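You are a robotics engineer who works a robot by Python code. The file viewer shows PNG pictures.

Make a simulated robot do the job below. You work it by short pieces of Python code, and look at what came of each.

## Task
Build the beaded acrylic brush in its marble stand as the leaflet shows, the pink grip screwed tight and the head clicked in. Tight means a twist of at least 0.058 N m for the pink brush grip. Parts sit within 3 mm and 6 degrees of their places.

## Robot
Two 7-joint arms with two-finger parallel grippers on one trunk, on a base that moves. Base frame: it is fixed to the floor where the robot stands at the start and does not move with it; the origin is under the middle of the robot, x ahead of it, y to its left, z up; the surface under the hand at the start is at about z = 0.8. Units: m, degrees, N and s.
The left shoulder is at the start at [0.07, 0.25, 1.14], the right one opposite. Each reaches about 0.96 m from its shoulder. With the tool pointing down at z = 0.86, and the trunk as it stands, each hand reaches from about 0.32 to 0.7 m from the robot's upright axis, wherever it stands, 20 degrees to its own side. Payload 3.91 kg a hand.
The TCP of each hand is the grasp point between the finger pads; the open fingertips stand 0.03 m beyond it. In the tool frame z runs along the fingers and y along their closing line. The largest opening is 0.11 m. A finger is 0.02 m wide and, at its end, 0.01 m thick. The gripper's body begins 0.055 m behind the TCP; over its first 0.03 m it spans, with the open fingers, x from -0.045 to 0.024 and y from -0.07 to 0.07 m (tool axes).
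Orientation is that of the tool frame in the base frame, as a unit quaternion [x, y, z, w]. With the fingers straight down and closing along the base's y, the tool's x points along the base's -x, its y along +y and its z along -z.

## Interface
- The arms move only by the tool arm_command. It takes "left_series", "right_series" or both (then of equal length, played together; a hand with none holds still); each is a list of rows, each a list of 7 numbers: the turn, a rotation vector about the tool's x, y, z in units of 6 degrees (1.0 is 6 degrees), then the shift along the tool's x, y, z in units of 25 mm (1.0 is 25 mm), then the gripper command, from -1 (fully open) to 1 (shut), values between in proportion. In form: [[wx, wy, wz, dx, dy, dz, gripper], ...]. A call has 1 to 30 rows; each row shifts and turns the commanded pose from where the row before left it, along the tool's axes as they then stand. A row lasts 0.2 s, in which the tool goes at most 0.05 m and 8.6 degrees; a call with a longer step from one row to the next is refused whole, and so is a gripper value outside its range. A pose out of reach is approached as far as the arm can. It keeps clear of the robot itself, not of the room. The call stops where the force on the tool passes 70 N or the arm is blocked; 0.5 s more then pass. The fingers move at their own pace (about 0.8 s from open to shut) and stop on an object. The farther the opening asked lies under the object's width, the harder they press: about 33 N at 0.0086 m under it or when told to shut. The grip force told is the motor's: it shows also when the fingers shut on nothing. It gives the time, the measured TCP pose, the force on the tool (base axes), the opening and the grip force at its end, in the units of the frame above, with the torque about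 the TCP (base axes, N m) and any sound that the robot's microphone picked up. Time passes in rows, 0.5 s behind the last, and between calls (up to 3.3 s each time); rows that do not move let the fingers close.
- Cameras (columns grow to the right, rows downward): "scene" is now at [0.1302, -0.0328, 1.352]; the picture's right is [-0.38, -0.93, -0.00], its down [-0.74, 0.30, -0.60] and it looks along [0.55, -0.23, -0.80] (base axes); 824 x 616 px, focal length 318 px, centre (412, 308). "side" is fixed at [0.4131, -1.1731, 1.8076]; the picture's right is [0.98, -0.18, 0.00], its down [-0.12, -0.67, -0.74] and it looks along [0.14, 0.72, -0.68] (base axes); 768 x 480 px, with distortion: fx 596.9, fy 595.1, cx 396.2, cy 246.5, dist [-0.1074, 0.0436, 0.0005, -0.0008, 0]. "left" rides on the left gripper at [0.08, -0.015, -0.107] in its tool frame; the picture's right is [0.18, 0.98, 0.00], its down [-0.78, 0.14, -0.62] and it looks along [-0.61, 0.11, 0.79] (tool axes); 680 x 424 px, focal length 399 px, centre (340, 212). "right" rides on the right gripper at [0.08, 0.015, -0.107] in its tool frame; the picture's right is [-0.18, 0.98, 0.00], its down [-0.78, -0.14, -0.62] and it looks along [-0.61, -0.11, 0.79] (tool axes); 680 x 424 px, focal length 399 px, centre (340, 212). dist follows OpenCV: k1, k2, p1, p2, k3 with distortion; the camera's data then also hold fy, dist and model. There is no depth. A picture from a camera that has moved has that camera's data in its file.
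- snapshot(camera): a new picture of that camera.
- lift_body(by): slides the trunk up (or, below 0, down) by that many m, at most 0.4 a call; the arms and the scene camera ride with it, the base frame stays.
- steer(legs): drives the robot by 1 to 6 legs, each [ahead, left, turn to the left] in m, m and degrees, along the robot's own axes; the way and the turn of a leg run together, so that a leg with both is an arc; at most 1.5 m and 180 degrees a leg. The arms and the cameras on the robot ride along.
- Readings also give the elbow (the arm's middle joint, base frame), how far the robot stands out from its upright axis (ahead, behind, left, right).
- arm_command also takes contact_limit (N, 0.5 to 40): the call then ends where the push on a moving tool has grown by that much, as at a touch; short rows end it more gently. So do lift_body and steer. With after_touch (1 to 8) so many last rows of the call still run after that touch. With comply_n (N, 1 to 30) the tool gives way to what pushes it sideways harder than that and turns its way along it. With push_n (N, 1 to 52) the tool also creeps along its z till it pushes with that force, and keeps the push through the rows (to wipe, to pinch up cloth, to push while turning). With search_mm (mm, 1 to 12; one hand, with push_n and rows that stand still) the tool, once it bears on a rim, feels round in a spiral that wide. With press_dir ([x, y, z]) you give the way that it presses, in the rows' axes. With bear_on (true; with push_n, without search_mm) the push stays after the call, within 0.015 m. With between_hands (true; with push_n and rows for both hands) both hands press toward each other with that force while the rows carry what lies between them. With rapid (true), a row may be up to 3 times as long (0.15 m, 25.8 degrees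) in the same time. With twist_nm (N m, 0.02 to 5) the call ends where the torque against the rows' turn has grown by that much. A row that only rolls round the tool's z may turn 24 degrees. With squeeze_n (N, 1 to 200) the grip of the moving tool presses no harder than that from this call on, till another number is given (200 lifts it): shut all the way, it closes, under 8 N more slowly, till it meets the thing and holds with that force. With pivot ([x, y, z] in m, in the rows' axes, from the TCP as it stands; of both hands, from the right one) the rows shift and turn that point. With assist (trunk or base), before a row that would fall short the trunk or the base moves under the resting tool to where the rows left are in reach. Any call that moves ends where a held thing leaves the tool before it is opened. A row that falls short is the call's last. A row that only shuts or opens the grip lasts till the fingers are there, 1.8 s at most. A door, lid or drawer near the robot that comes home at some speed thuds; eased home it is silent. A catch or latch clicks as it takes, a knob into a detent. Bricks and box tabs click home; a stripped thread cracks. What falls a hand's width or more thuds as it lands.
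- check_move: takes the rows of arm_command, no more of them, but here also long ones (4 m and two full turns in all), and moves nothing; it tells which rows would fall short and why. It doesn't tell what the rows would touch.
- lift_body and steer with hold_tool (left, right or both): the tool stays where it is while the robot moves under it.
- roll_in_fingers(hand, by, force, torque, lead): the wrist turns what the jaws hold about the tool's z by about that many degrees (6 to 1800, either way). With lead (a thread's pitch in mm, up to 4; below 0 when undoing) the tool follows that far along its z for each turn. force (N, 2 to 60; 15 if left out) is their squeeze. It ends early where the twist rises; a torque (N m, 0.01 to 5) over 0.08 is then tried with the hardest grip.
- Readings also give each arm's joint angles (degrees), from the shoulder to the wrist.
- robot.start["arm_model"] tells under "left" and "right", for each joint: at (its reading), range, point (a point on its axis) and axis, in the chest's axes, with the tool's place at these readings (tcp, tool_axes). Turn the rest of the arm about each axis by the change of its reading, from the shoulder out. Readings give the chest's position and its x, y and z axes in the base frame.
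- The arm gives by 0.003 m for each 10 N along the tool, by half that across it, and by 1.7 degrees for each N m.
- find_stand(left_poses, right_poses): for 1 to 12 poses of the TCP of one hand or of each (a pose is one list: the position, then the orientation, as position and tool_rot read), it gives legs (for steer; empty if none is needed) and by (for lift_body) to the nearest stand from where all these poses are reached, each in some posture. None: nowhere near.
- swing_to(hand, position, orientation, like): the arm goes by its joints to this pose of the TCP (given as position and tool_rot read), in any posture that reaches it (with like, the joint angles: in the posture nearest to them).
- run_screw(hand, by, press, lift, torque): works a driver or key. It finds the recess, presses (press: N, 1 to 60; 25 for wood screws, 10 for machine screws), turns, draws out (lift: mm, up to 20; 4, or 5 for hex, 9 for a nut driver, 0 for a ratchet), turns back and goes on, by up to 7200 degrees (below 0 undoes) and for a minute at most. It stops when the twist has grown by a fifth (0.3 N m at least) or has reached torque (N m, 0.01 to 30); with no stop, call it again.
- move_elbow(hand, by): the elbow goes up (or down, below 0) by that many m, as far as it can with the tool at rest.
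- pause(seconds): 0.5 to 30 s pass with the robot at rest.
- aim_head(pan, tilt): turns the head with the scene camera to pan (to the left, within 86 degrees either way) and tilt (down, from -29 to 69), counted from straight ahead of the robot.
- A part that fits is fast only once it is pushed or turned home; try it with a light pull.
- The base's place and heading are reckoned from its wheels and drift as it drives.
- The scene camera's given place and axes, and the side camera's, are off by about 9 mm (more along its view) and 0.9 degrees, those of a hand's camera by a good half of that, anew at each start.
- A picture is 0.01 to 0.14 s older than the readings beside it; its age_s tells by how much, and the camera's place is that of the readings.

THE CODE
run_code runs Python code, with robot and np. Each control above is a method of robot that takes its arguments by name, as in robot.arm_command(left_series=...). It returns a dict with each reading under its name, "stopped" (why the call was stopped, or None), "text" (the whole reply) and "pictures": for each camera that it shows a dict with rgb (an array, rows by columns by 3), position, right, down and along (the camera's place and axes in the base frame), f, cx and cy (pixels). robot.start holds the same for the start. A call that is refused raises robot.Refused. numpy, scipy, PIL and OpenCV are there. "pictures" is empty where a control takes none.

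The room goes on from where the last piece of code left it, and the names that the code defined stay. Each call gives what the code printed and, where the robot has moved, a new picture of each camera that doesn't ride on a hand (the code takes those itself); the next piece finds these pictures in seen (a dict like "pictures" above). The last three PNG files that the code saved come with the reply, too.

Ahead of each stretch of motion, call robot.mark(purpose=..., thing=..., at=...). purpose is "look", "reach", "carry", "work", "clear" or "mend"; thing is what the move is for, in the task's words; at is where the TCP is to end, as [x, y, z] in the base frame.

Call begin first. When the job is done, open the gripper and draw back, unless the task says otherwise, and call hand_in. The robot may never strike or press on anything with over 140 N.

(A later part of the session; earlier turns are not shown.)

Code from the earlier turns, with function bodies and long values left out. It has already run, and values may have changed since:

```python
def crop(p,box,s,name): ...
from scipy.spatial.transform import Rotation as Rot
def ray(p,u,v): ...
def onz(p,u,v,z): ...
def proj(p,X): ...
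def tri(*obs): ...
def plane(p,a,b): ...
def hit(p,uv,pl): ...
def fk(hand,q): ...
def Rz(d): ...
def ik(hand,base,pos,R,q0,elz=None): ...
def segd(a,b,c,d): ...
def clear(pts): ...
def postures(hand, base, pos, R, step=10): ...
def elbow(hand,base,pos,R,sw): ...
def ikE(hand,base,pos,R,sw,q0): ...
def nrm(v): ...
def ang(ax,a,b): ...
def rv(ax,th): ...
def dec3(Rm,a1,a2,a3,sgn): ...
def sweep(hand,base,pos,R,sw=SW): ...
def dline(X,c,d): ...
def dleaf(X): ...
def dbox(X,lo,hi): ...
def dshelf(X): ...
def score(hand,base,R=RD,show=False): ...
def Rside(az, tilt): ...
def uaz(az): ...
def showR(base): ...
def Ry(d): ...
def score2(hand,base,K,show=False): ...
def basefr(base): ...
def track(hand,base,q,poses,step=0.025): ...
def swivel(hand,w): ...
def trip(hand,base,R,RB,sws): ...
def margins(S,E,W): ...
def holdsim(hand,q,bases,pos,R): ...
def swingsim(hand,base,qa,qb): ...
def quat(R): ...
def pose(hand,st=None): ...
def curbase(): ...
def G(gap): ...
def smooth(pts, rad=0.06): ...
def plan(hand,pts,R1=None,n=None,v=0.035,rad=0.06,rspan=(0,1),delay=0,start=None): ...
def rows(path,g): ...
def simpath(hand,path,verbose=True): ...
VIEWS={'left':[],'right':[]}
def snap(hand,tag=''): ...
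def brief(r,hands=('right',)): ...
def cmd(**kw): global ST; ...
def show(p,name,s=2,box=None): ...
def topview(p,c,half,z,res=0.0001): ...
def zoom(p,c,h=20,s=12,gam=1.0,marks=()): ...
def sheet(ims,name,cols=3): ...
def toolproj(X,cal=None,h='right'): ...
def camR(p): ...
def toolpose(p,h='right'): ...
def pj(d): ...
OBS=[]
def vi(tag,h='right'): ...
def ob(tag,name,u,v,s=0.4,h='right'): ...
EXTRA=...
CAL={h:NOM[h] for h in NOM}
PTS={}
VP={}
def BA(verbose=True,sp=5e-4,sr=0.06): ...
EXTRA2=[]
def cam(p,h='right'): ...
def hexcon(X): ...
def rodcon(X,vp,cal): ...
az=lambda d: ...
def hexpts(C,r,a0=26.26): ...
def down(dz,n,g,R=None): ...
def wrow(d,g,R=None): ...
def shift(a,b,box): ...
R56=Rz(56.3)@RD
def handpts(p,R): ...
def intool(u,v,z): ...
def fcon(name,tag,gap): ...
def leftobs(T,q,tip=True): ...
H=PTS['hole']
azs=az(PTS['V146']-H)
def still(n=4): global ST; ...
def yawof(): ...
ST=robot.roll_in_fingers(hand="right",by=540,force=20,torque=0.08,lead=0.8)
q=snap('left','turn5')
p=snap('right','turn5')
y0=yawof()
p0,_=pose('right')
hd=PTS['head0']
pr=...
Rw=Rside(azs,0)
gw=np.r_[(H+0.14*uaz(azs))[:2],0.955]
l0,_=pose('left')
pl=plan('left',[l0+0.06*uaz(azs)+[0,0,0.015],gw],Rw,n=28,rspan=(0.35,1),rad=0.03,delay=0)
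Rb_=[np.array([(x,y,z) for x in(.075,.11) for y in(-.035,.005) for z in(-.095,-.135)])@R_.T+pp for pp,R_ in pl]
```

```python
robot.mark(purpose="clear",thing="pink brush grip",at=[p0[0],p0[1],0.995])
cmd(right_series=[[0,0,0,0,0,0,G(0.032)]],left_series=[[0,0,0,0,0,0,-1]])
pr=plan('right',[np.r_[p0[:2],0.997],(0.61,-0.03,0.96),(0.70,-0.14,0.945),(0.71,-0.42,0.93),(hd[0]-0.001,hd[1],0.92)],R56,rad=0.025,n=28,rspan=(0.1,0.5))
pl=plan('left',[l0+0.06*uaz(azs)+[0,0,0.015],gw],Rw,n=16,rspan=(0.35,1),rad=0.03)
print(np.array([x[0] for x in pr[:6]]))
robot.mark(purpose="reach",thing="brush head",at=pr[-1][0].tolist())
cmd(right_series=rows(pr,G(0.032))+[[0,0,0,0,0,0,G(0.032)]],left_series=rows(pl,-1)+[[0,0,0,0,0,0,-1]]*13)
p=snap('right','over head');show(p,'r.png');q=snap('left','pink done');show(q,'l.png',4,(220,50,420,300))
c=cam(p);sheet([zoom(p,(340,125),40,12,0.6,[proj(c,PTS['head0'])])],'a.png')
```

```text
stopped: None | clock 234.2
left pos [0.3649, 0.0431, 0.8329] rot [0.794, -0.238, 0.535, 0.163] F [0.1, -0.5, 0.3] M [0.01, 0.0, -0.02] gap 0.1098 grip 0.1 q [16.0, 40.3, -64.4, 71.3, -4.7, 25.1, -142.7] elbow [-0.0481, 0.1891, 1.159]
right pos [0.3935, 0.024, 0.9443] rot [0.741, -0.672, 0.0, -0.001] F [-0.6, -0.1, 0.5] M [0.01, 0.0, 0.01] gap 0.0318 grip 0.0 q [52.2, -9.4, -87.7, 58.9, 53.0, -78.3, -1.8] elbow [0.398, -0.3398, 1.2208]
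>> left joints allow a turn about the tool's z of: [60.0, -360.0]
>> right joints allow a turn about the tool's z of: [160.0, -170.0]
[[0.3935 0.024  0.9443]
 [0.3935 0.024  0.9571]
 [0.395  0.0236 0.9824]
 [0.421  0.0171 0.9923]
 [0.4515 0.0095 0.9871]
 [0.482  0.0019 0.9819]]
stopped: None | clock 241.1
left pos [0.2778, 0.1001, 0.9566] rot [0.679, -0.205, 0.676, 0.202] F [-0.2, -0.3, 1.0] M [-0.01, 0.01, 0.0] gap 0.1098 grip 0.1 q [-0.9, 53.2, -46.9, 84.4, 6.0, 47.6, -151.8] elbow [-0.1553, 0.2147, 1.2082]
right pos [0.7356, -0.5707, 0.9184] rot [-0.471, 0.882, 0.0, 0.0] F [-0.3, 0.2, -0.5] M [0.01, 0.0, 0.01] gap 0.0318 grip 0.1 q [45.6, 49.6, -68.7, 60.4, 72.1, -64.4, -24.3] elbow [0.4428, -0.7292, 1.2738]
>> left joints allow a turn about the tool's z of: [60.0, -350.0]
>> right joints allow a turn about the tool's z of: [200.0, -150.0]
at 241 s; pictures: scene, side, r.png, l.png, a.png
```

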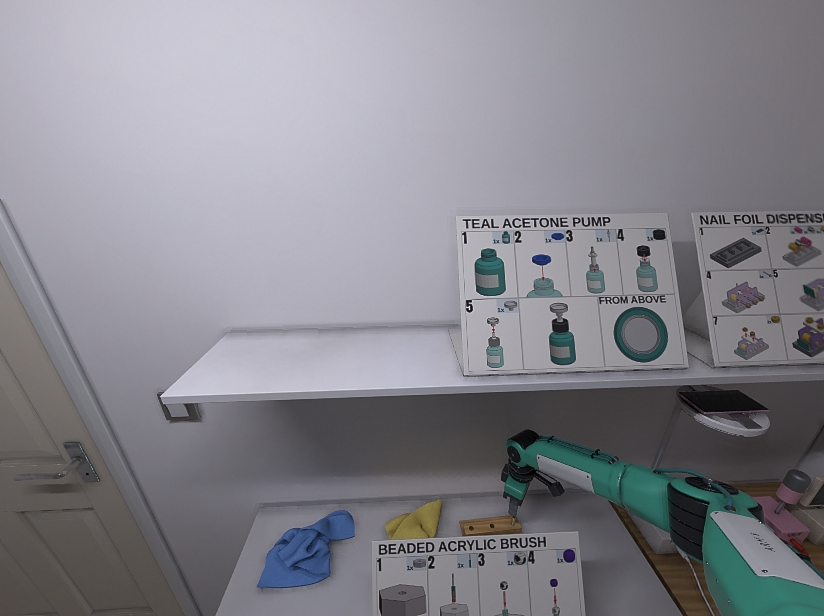

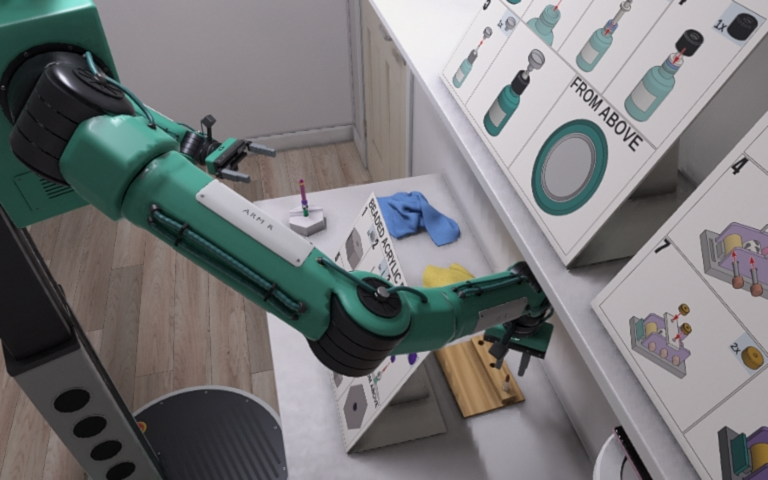

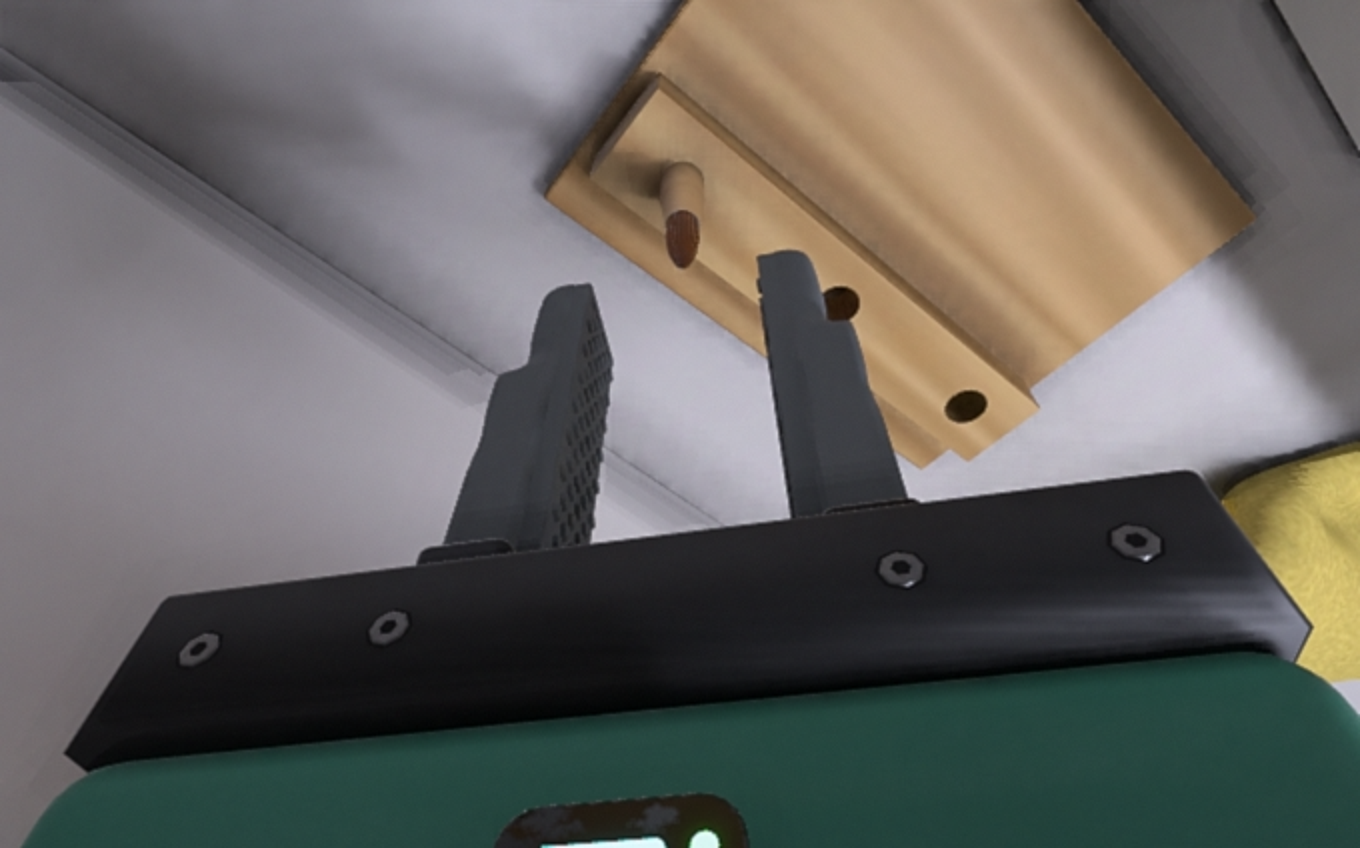

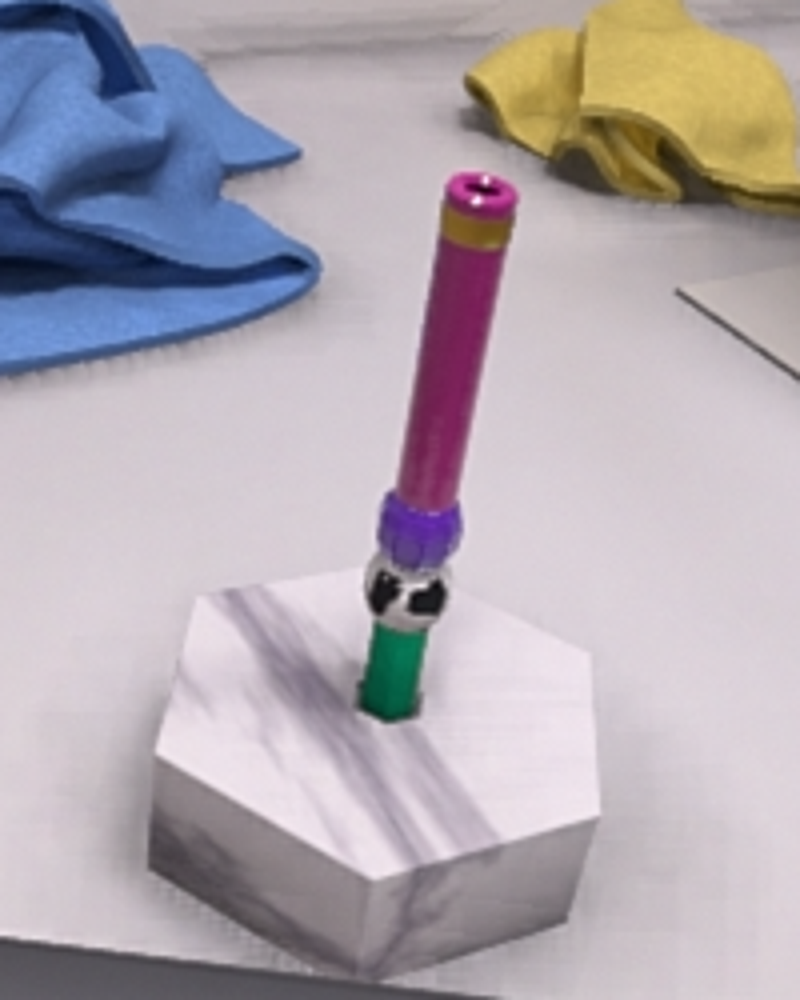

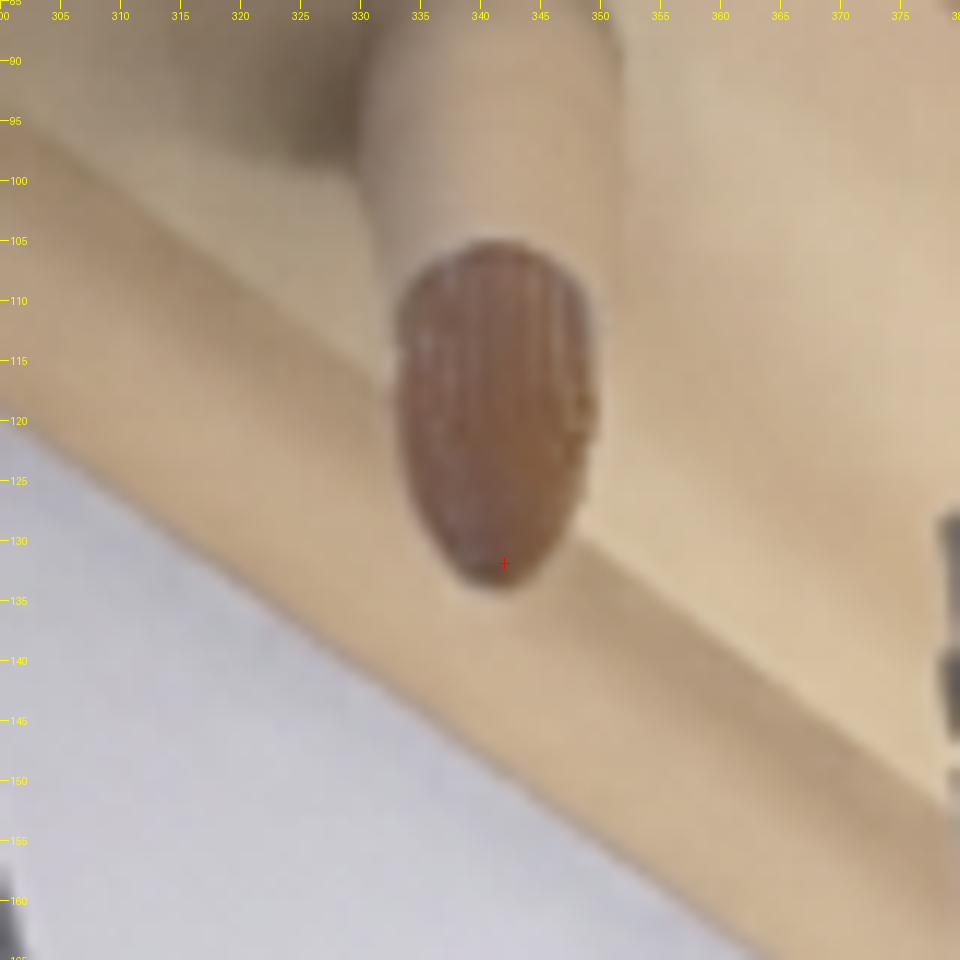

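```python
sheet([zoom(p,proj(c,PTS[n]),14,12,0.6,[proj(c,PTS[n])]) for n in('rackT','trayA','trayD','trayB','rackC')]+[zoom(p,(341,90),14,12,0.6)],'a.png',3)
```

```text
at 241 s; pictures: a.png
```

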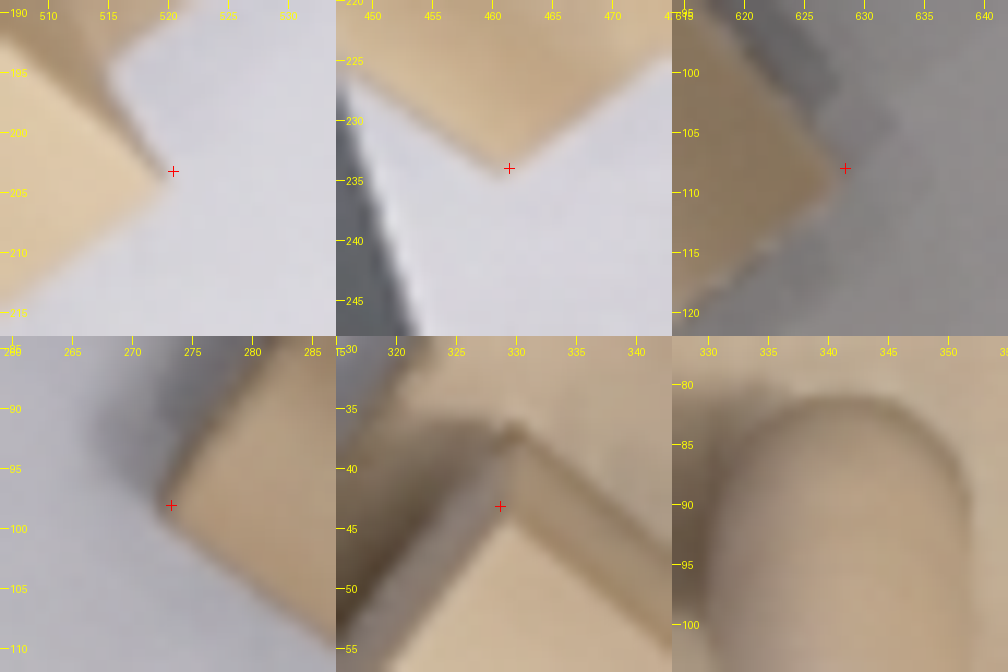

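```python
T='over head'
for n,u,v,s_ in[('rackT',520.2,204.6,.5),('trayA',460.6,235.3,.5),('trayD',628.2,108.7,.8),('trayB',272.5,99.2,.6),('rackC',329.3,44,.4),('head0',341.3,132.8,1),('hb',341.2,91,.4)]: ob(T,n,u,v,s_)
PTS['hb']=onz(c,341.2,91,0.823);EXTRA.append(lambda X:[(X['hb'][2]-X['rackC'][2])/3e-4,(X['hb'][0]-X['head0'][0])/7e-4,(X['hb'][1]-X['head0'][1])/7e-4])
s=BA(False,sp=8e-4,sr=0.15);print(2*s.cost,len(s.fun)-len(s.x),PTS['hb'],PTS['head0'])
t,R=VP[('right',vi(T))];print(R.T@(PTS['hb']-t),R[:,2]);print('ferrule dia',21.8/399.3*((PTS['hb']-cam(p)['position'])@cam(p)['along']))
g=PTS['hb']+[0,0,0.033];d=g-t;print(d)
robot.mark(purpose="reach",thing="brush head",at=g.tolist())
cmd(right_series=[wrow([d[0]*.6,d[1]*.6,d[2]*.15],G(0.03)),wrow([d[0]*.4,d[1]*.4,d[2]*.3],G(0.026)),wrow([0,0,d[2]*.3],G(0.022)),wrow([0,0,d[2]*.18],G(0.02)),wrow([0,0,d[2]*.07],G(0.02)),wrow([0,0,0],G(0.02))])
p=snap('right','at head');c=cam(p);print(c['t'],g)
sheet([zoom(p,(340,185),60,8,0.6,[(*toolproj([0,0,z],CAL['right']),'cyan') for z in(0.033,0.033-(PTS['head0']-PTS['hb'])[2])])],'a.png')
sheet([zoom(p,proj(c,PTS[n]),14,12,0.6,[proj(c,PTS[n])]) for n in('rackT','trayD','trayB','rackC')],'b.png',4)
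```

```text
118.35209174271655 249 [ 0.7354 -0.5719  0.823 ] [ 0.7353 -0.5718  0.8725]
[0.0009 0.0002 0.0976] [-0.0023 -0.0004 -1.    ]
ferrule dia 0.011830933981988388
[-0.0009 -0.0007 -0.0646]
stopped: None | clock 243.0
right pos [0.7354, -0.5716, 0.8548] rot [-0.473, 0.881, 0.001, -0.001] F [-0.3, 0.0, 0.1] M [0.0, -0.02, 0.03] gap 0.0202 grip 0.0 q [42.9, 42.7, -68.1, 48.0, 72.3, -59.0, -30.6] elbow [0.4403, -0.6916, 1.2428]
>> right joints allow a turn about the tool's z of: [210.0, -140.0]
[ 0.7348 -0.5709  0.8552] [ 0.7354 -0.5719  0.856 ]
at 243 s; pictures: scene, side, a.png, b.png
```

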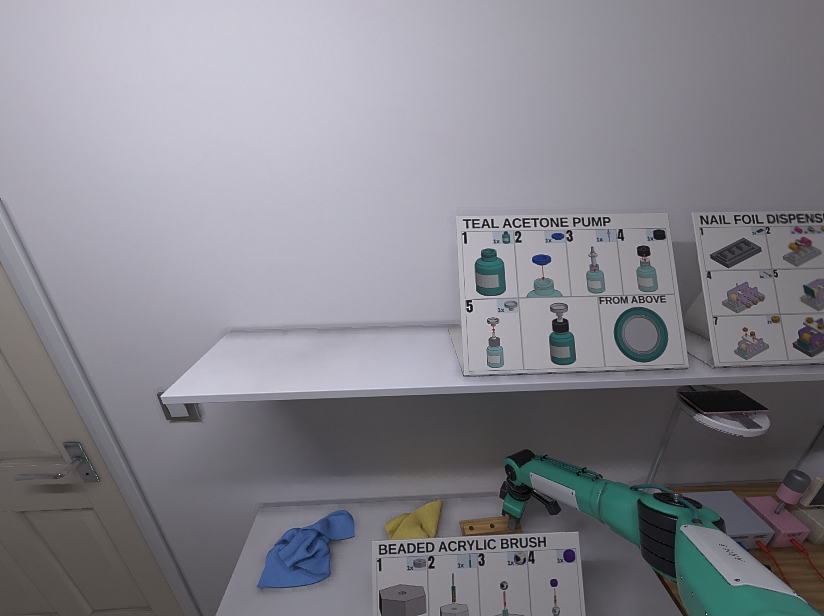

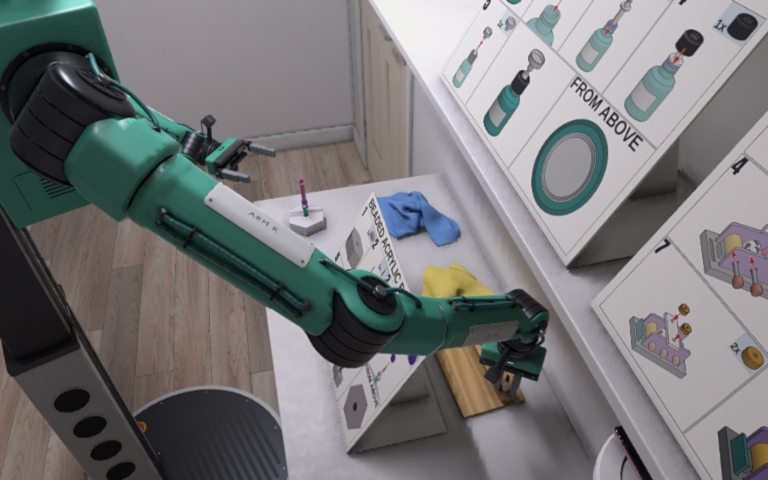

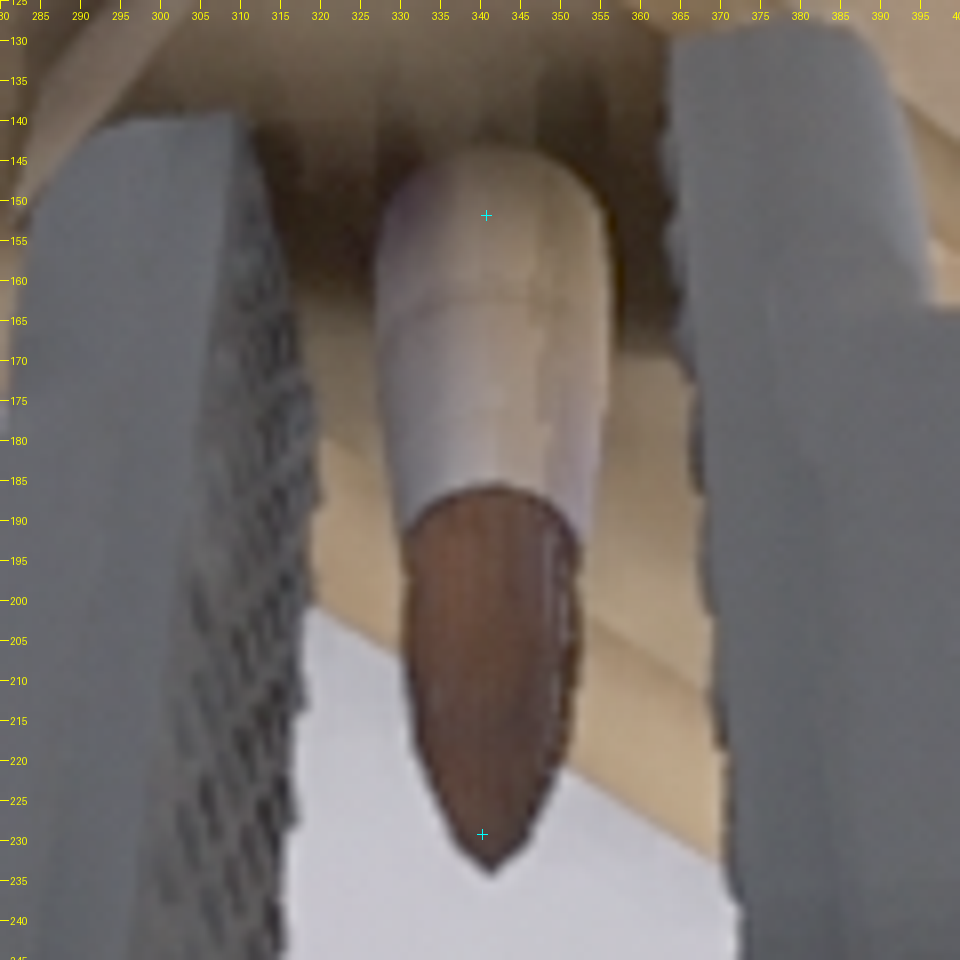

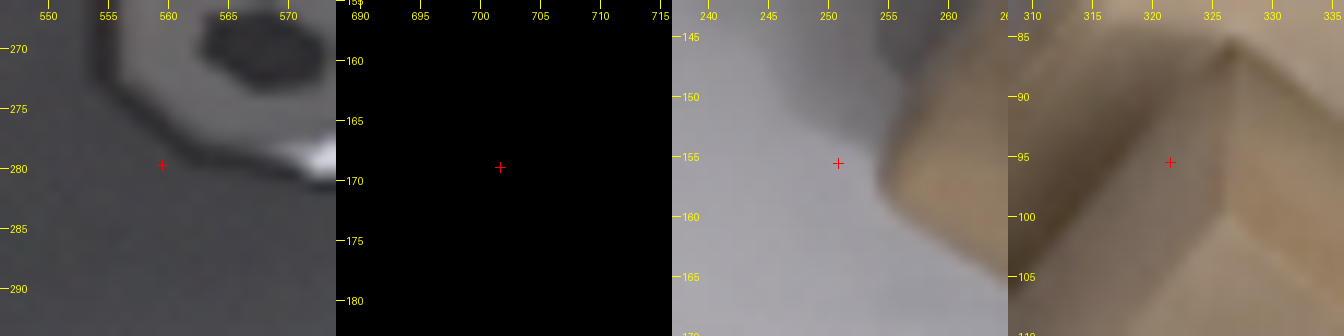

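```python
T='at head'
for n,u,v,s_ in[('trayB',254.2,158.3,.6),('rackC',326,99.5,.5),('head0',341.3,233.8,.7),('hb',341.5,155.5,.6)]: ob(T,n,u,v,s_)
s=BA(False,sp=8e-4,sr=0.15);t,R=VP[('right',vi(T))];HB=R.T@(PTS['hb']-t);print(2*s.cost,HB,R.T@(PTS['head0']-t))
cmd(right_series=[[0,0,0,0,0,0,1]],squeeze_n=30)
p=snap('right','head gripped')
sheet([zoom(p,(340,185),60,8,0.6,[(*toolproj(HB,CAL['right']),'cyan')])],'a.png')
```

```text
124.1611814893458 [-0.0008  0.0001  0.0314] [-0.0008  0.0002 -0.0178]
stopped: None | clock 243.6
right pos [0.7354, -0.5711, 0.8546] rot [-0.473, 0.881, 0.001, -0.001] F [-0.4, 0.3, -1.2] M [-0.02, -0.04, -0.02] gap 0.0101 grip 33.4 q [42.9, 42.6, -68.1, 47.9, 72.3, -59.0, -30.6] elbow [0.4435, -0.6936, 1.2435]
>> right joints allow a turn about the tool's z of: [210.0, -140.0]
at 244 s; pictures: scene, side, a.png
```

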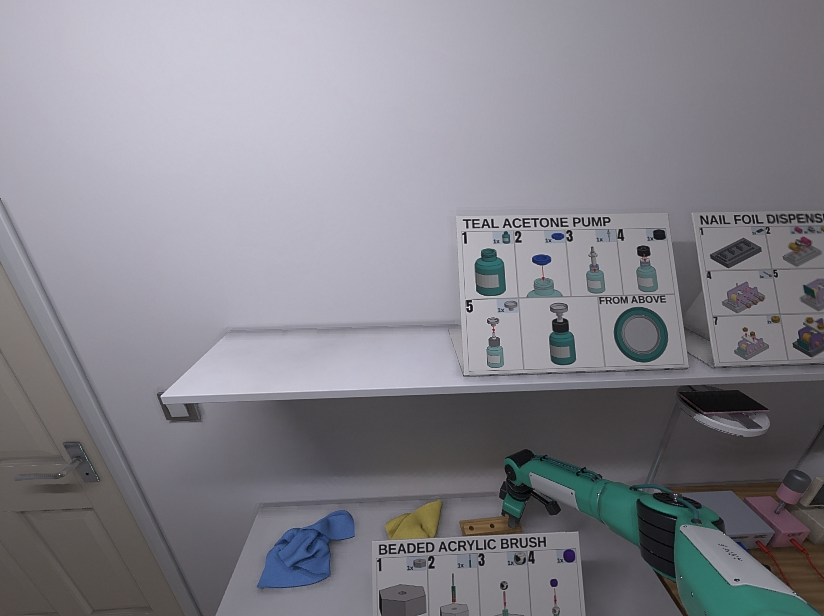

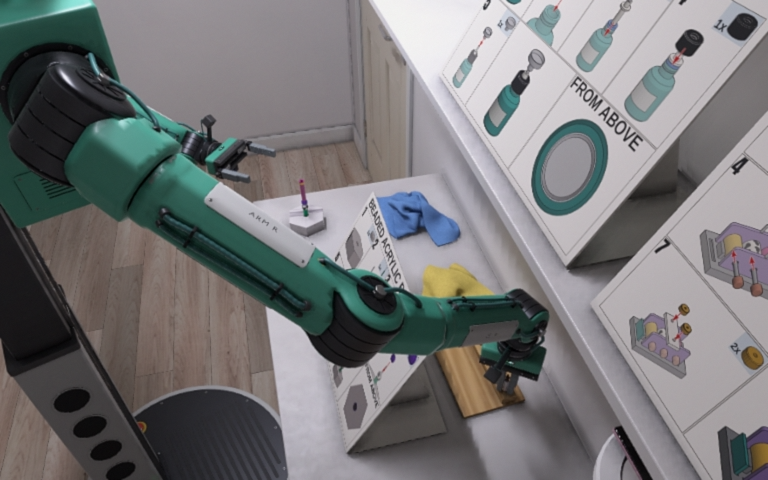

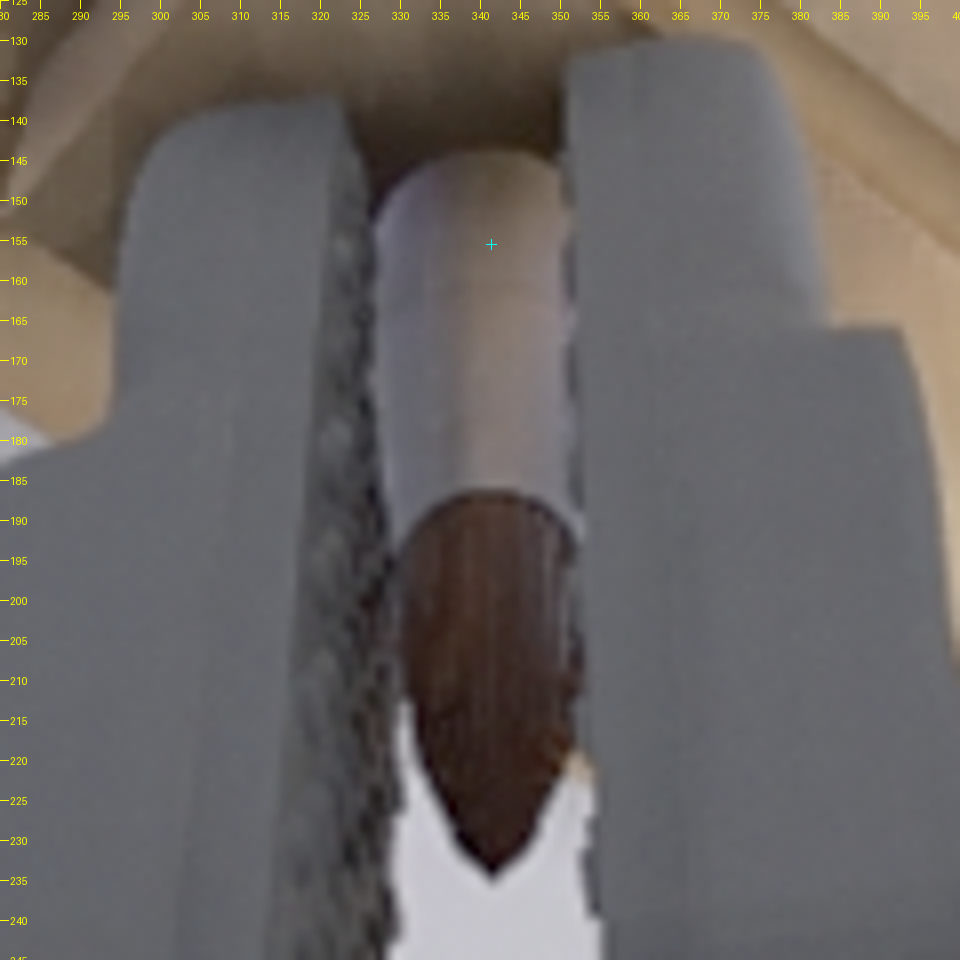

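```python
p0,_=pose('right');tg=np.r_[PTS['tip1'][:2],1.007]
pr=plan('right',[p0+[0,0,0.06],(0.705,-0.42,0.93),(0.70,-0.14,0.94),(0.61,-0.035,0.965),tg+[0.07,-0.012,0.002],tg],R56,rad=0.03,n=28)
simpath('right',pr);print(np.array([x[0] for x in pr[:5]]))
robot.mark(purpose="carry",thing="brush head",at=tg.tolist())
cmd(right_series=rows(pr,1)+[[0,0,0,0,0,0,1]]*2)
p=snap('right','head over');q=snap('left','head over');show(p,'r.png')
sheet([zoom(p,(341,130),36,10,0.8),zoom(q,(343,75),36,10,0.8)],'a.png',3)
cr=cam(p);cl=cam(q,'left');sheet([zoom(p,proj(cr,PTS[n]),14,12,0.8,[proj(cr,PTS[n])]) for n in('V326','V26','V146','V86')]+[zoom(q,proj(cl,PTS[n]),14,12,0.8,[proj(cl,PTS[n])]) for n in('V86','V146','V206','V266')],'b.png',4)
```

```text
right 28 rows; end q [ 53.  -8. -81.  66.  51. -87.  39.] elbow [ 0.411 -0.346  1.229] swivel 121; arm-leaflet 0.040 arm-shelf 0.062 hand-leaflet 0.044 hand-shelf/wall 0.022 err 0.0000
[[ 0.7354 -0.5711  0.8546]
 [ 0.7354 -0.5711  0.8675]
 [ 0.7352 -0.5704  0.8932]
 [ 0.7313 -0.5506  0.9158]
 [ 0.725  -0.5193  0.9199]]
stopped: None | clock 250.4
right pos [0.3968, 0.0194, 1.0067] rot [-0.47, 0.883, -0.002, 0.002] F [0.2, -0.3, -0.4] M [-0.02, -0.02, 0.02] gap 0.01 grip 32.6 q [53.3, -7.0, -81.6, 68.2, 51.3, -87.3, 39.7] elbow [0.416, -0.3538, 1.2282]
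>> right joints allow a turn about the tool's z of: [140.0, -220.0]
at 250 s; pictures: scene, side, r.png, a.png, b.png
```

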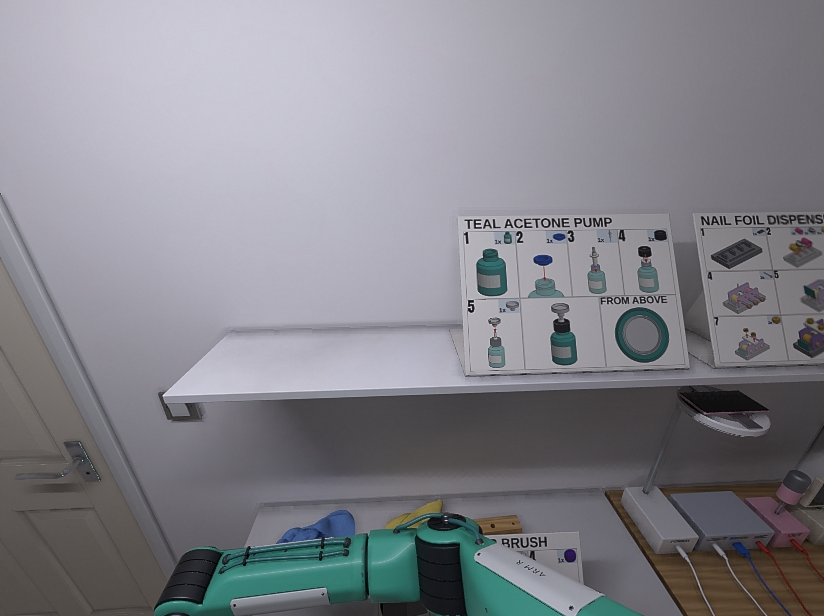

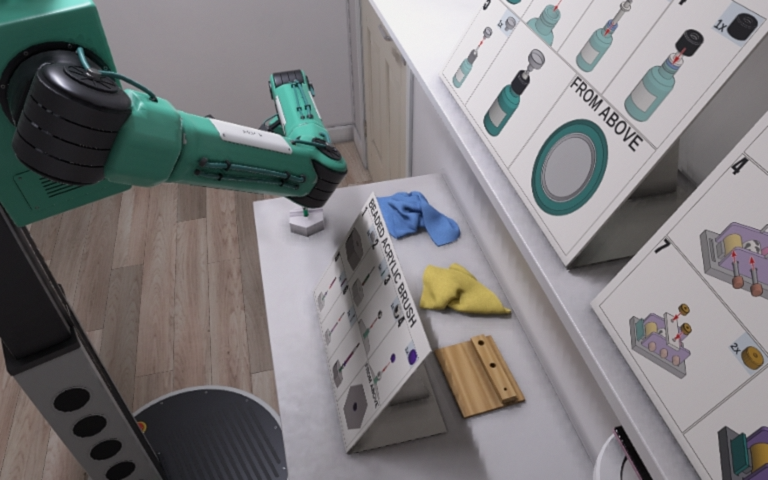

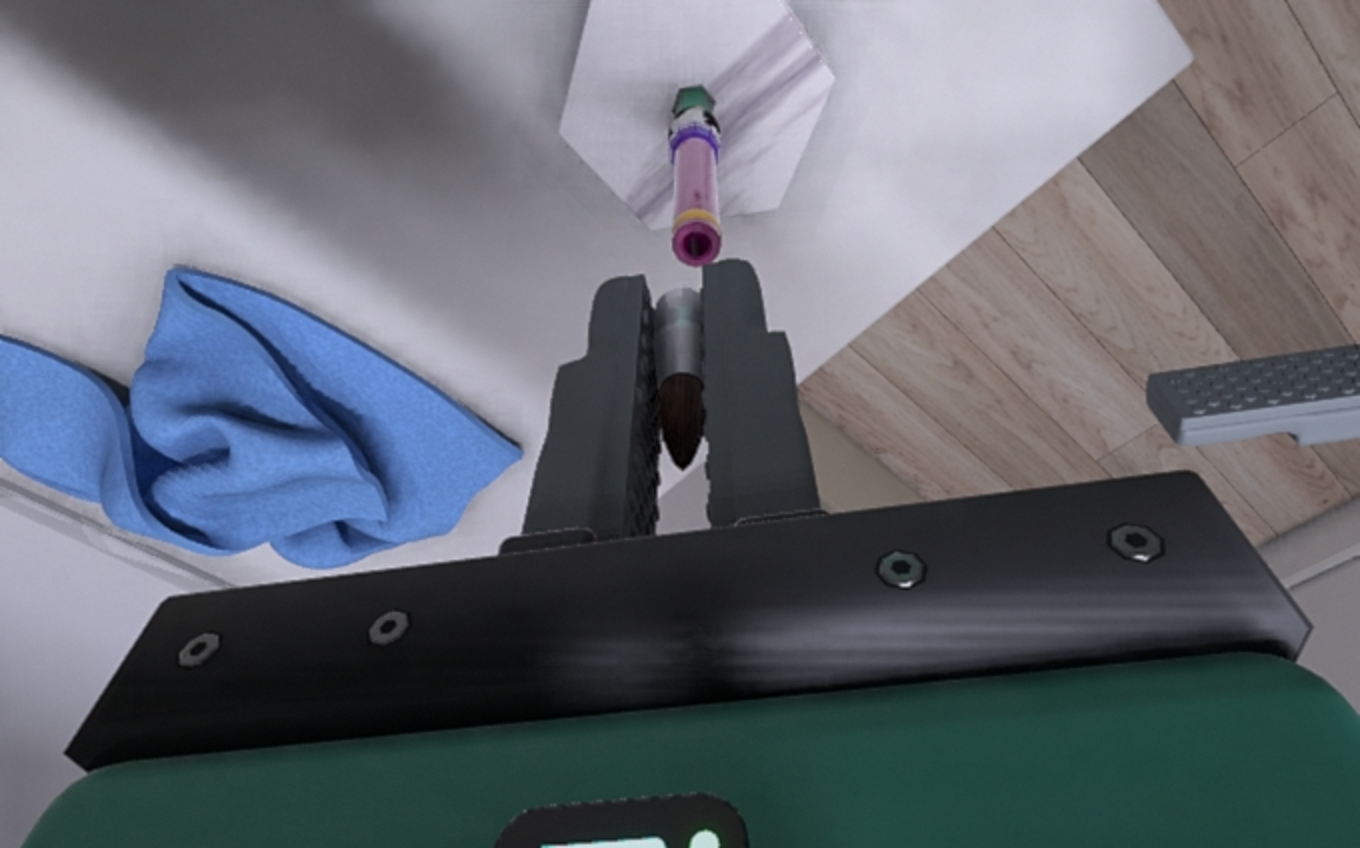

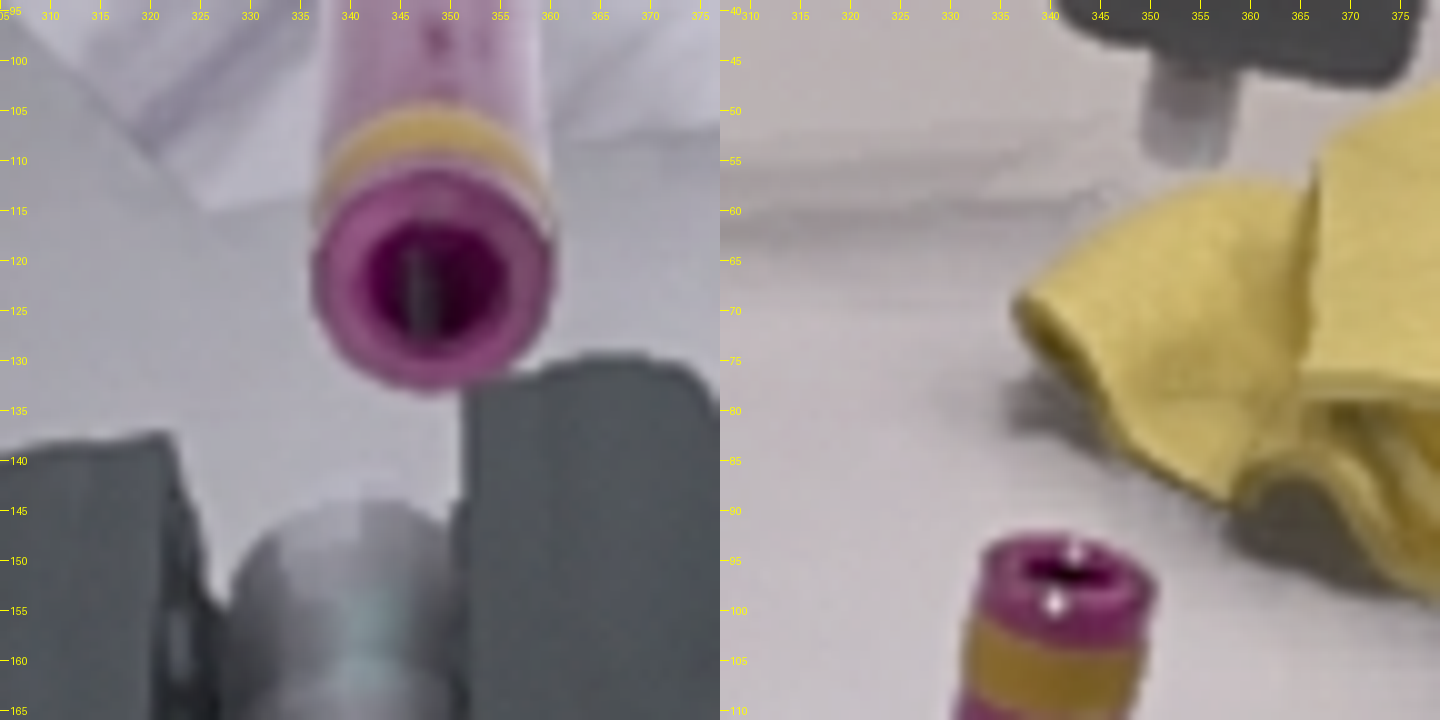

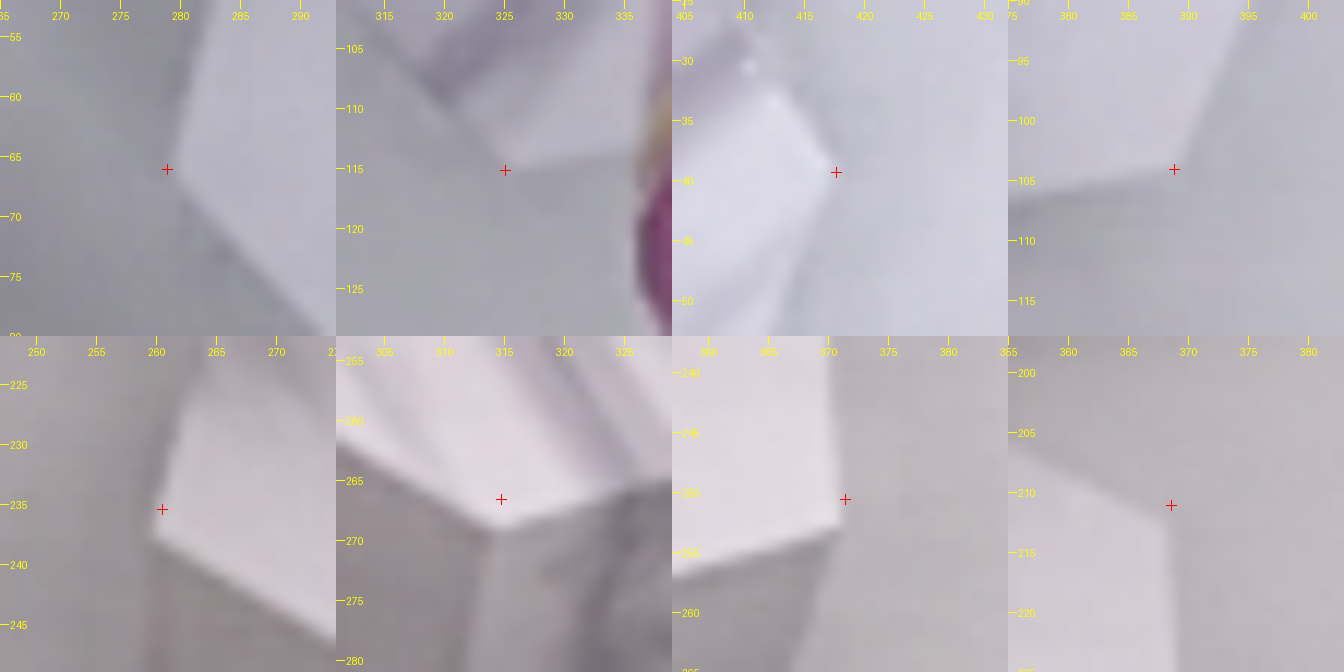

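```python
p=VIEWS['right'][-1];q=VIEWS['left'][-1];print(p['tag'],q['tag'])
show(p,'a.png',2);show(q,'b.png',2)
sheet([zoom(p,(346,125),30,10),zoom(q,(346,75),40,8).resize((600,600))],'c.png',2)
print([o for o in OBS if o[2] in('pkb','hb')]);print(len(EXTRA),len(EXTRA2))
print(HB,H)
```

```text
head over head over
[('right', 30, 'pkb', 341.4, 120.6, 0.4), ('left', 16, 'pkb', 321, 78.3, 0.3), ('right', 37, 'hb', 341.2, 91, 0.4), ('right', 38, 'hb', 341.5, 155.5, 0.6)]
7 4
[-0.0008  0.0001  0.0314] [0.3953 0.0227 0.8313]
at 250 s; pictures: a.png, b.png, c.png
```

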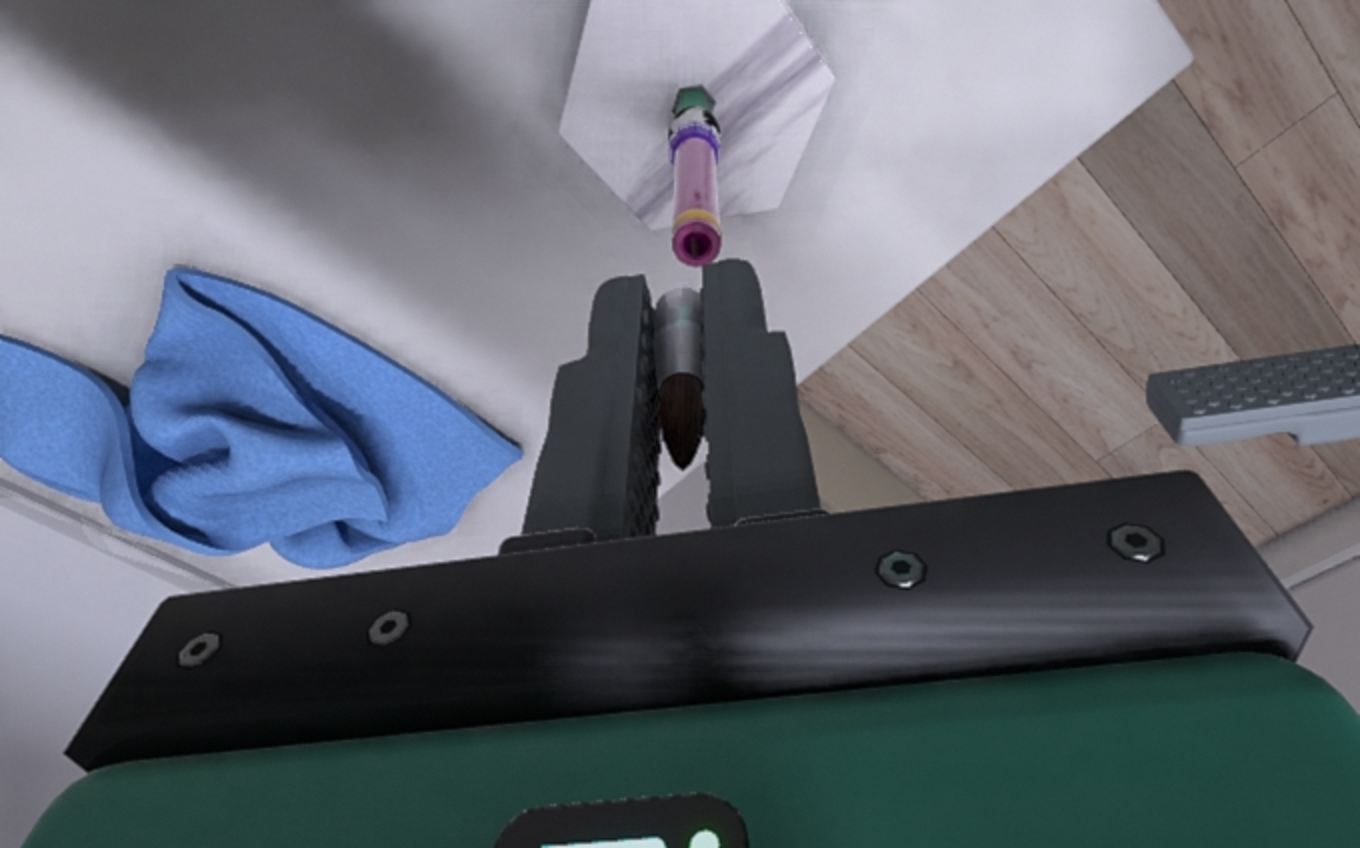

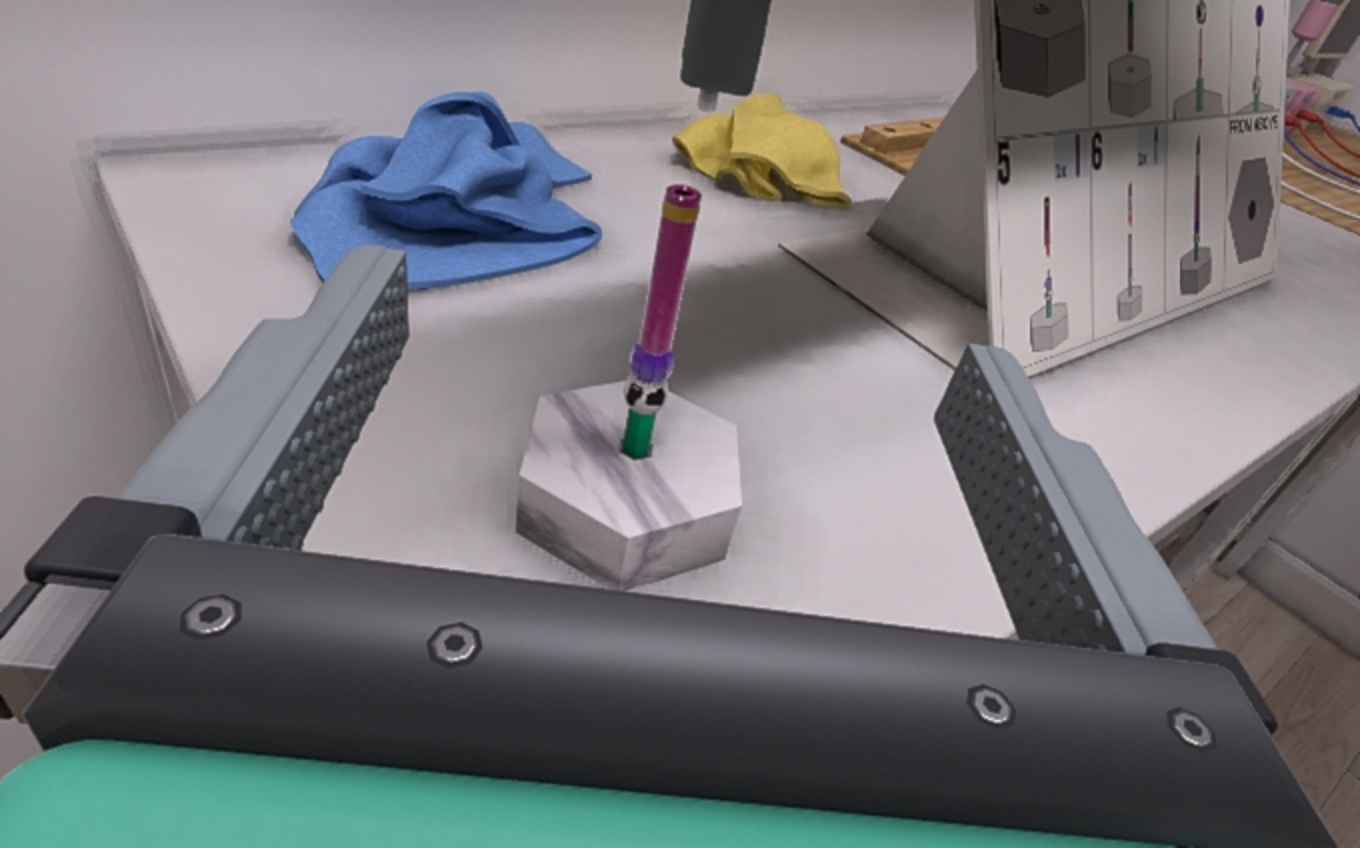

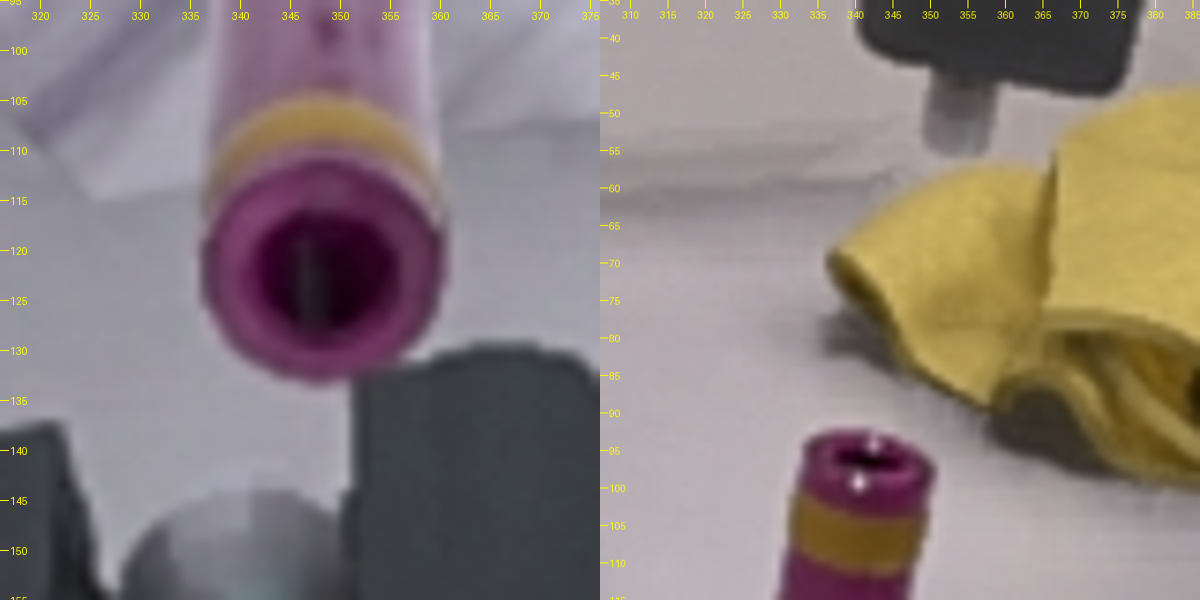

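```python
T='head over'
ob(T,'pktop',348.3,122.2,0.3);ob(T,'V326',279.5,66.8,0.6);ob(T,'V26',325.3,115.2,0.6);ob(T,'V146',417.6,39.3,0.6);ob(T,'V86',389.5,104,0.8)
ob(T,'pktop',341.8,96.3,0.3,'left');ob(T,'V86',259.5,237.7,0.6,'left');ob(T,'V146',314.3,269.2,0.6,'left');ob(T,'V206',371.2,252.7,0.6,'left');ob(T,'V266',368.3,212.6,0.6,'left')
s=BA(False,sp=8e-4,sr=0.15)
t,R=VP[('right',vi(T))];print(t,pose('right')[0],Rot.from_matrix(R).as_quat())
X=PTS['pktop'];print('pktop',X,'in tool',R.T@(X-t))
c=cam(q,'left')
def ray(c,u,v):
    d=c['right']*(u-340)/399.3+c['down']*(v-212)/399.3+c['along'];return c['position'],d/np.linalg.norm(d)
def on_yt(c,u,v,t,R,y=0.0001):
    o,d=ray(c,u,v);ot=R.T@(o-t);dt=R.T@d;return ot+dt*(y-ot[1])/dt[1]
print('plug tip in tool',on_yt(c,353.3,54.8,t,R),'plug top',on_yt(c,354.6,46.5,t,R))
# fingertip corners in left cam
for sx in(-1,1):
    for yy in(0.005,0.015,-0.005,-0.015):
        W=t+R@np.array([sx*0.01,yy,0.03]);print(sx,yy,proj(c,W))
```

```text
[0.3956 0.0187 1.0081] [0.3968 0.0194 1.0067] [-0.469   0.8832 -0.0021  0.0008]
pktop [0.3952 0.0229 0.9413] in tool [-0.0033  0.003   0.0668]
plug tip in tool [-0.0008  0.0001  0.0408] plug top [-0.001   0.0001  0.0358]
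-1 0.005 [341.4371  35.8835]
-1 0.015 [341.1014  40.7759]
-1 -0.005 [341.751   31.3089]
-1 -0.015 [342.0452  27.0219]
1 0.005 [374.8703  42.2866]
1 0.015 [375.6889  47.3605]
1 -0.005 [374.1045  37.5396]
1 -0.015 [373.3865  33.0891]
at 250 s; pictures: none, as the robot has not moved
```

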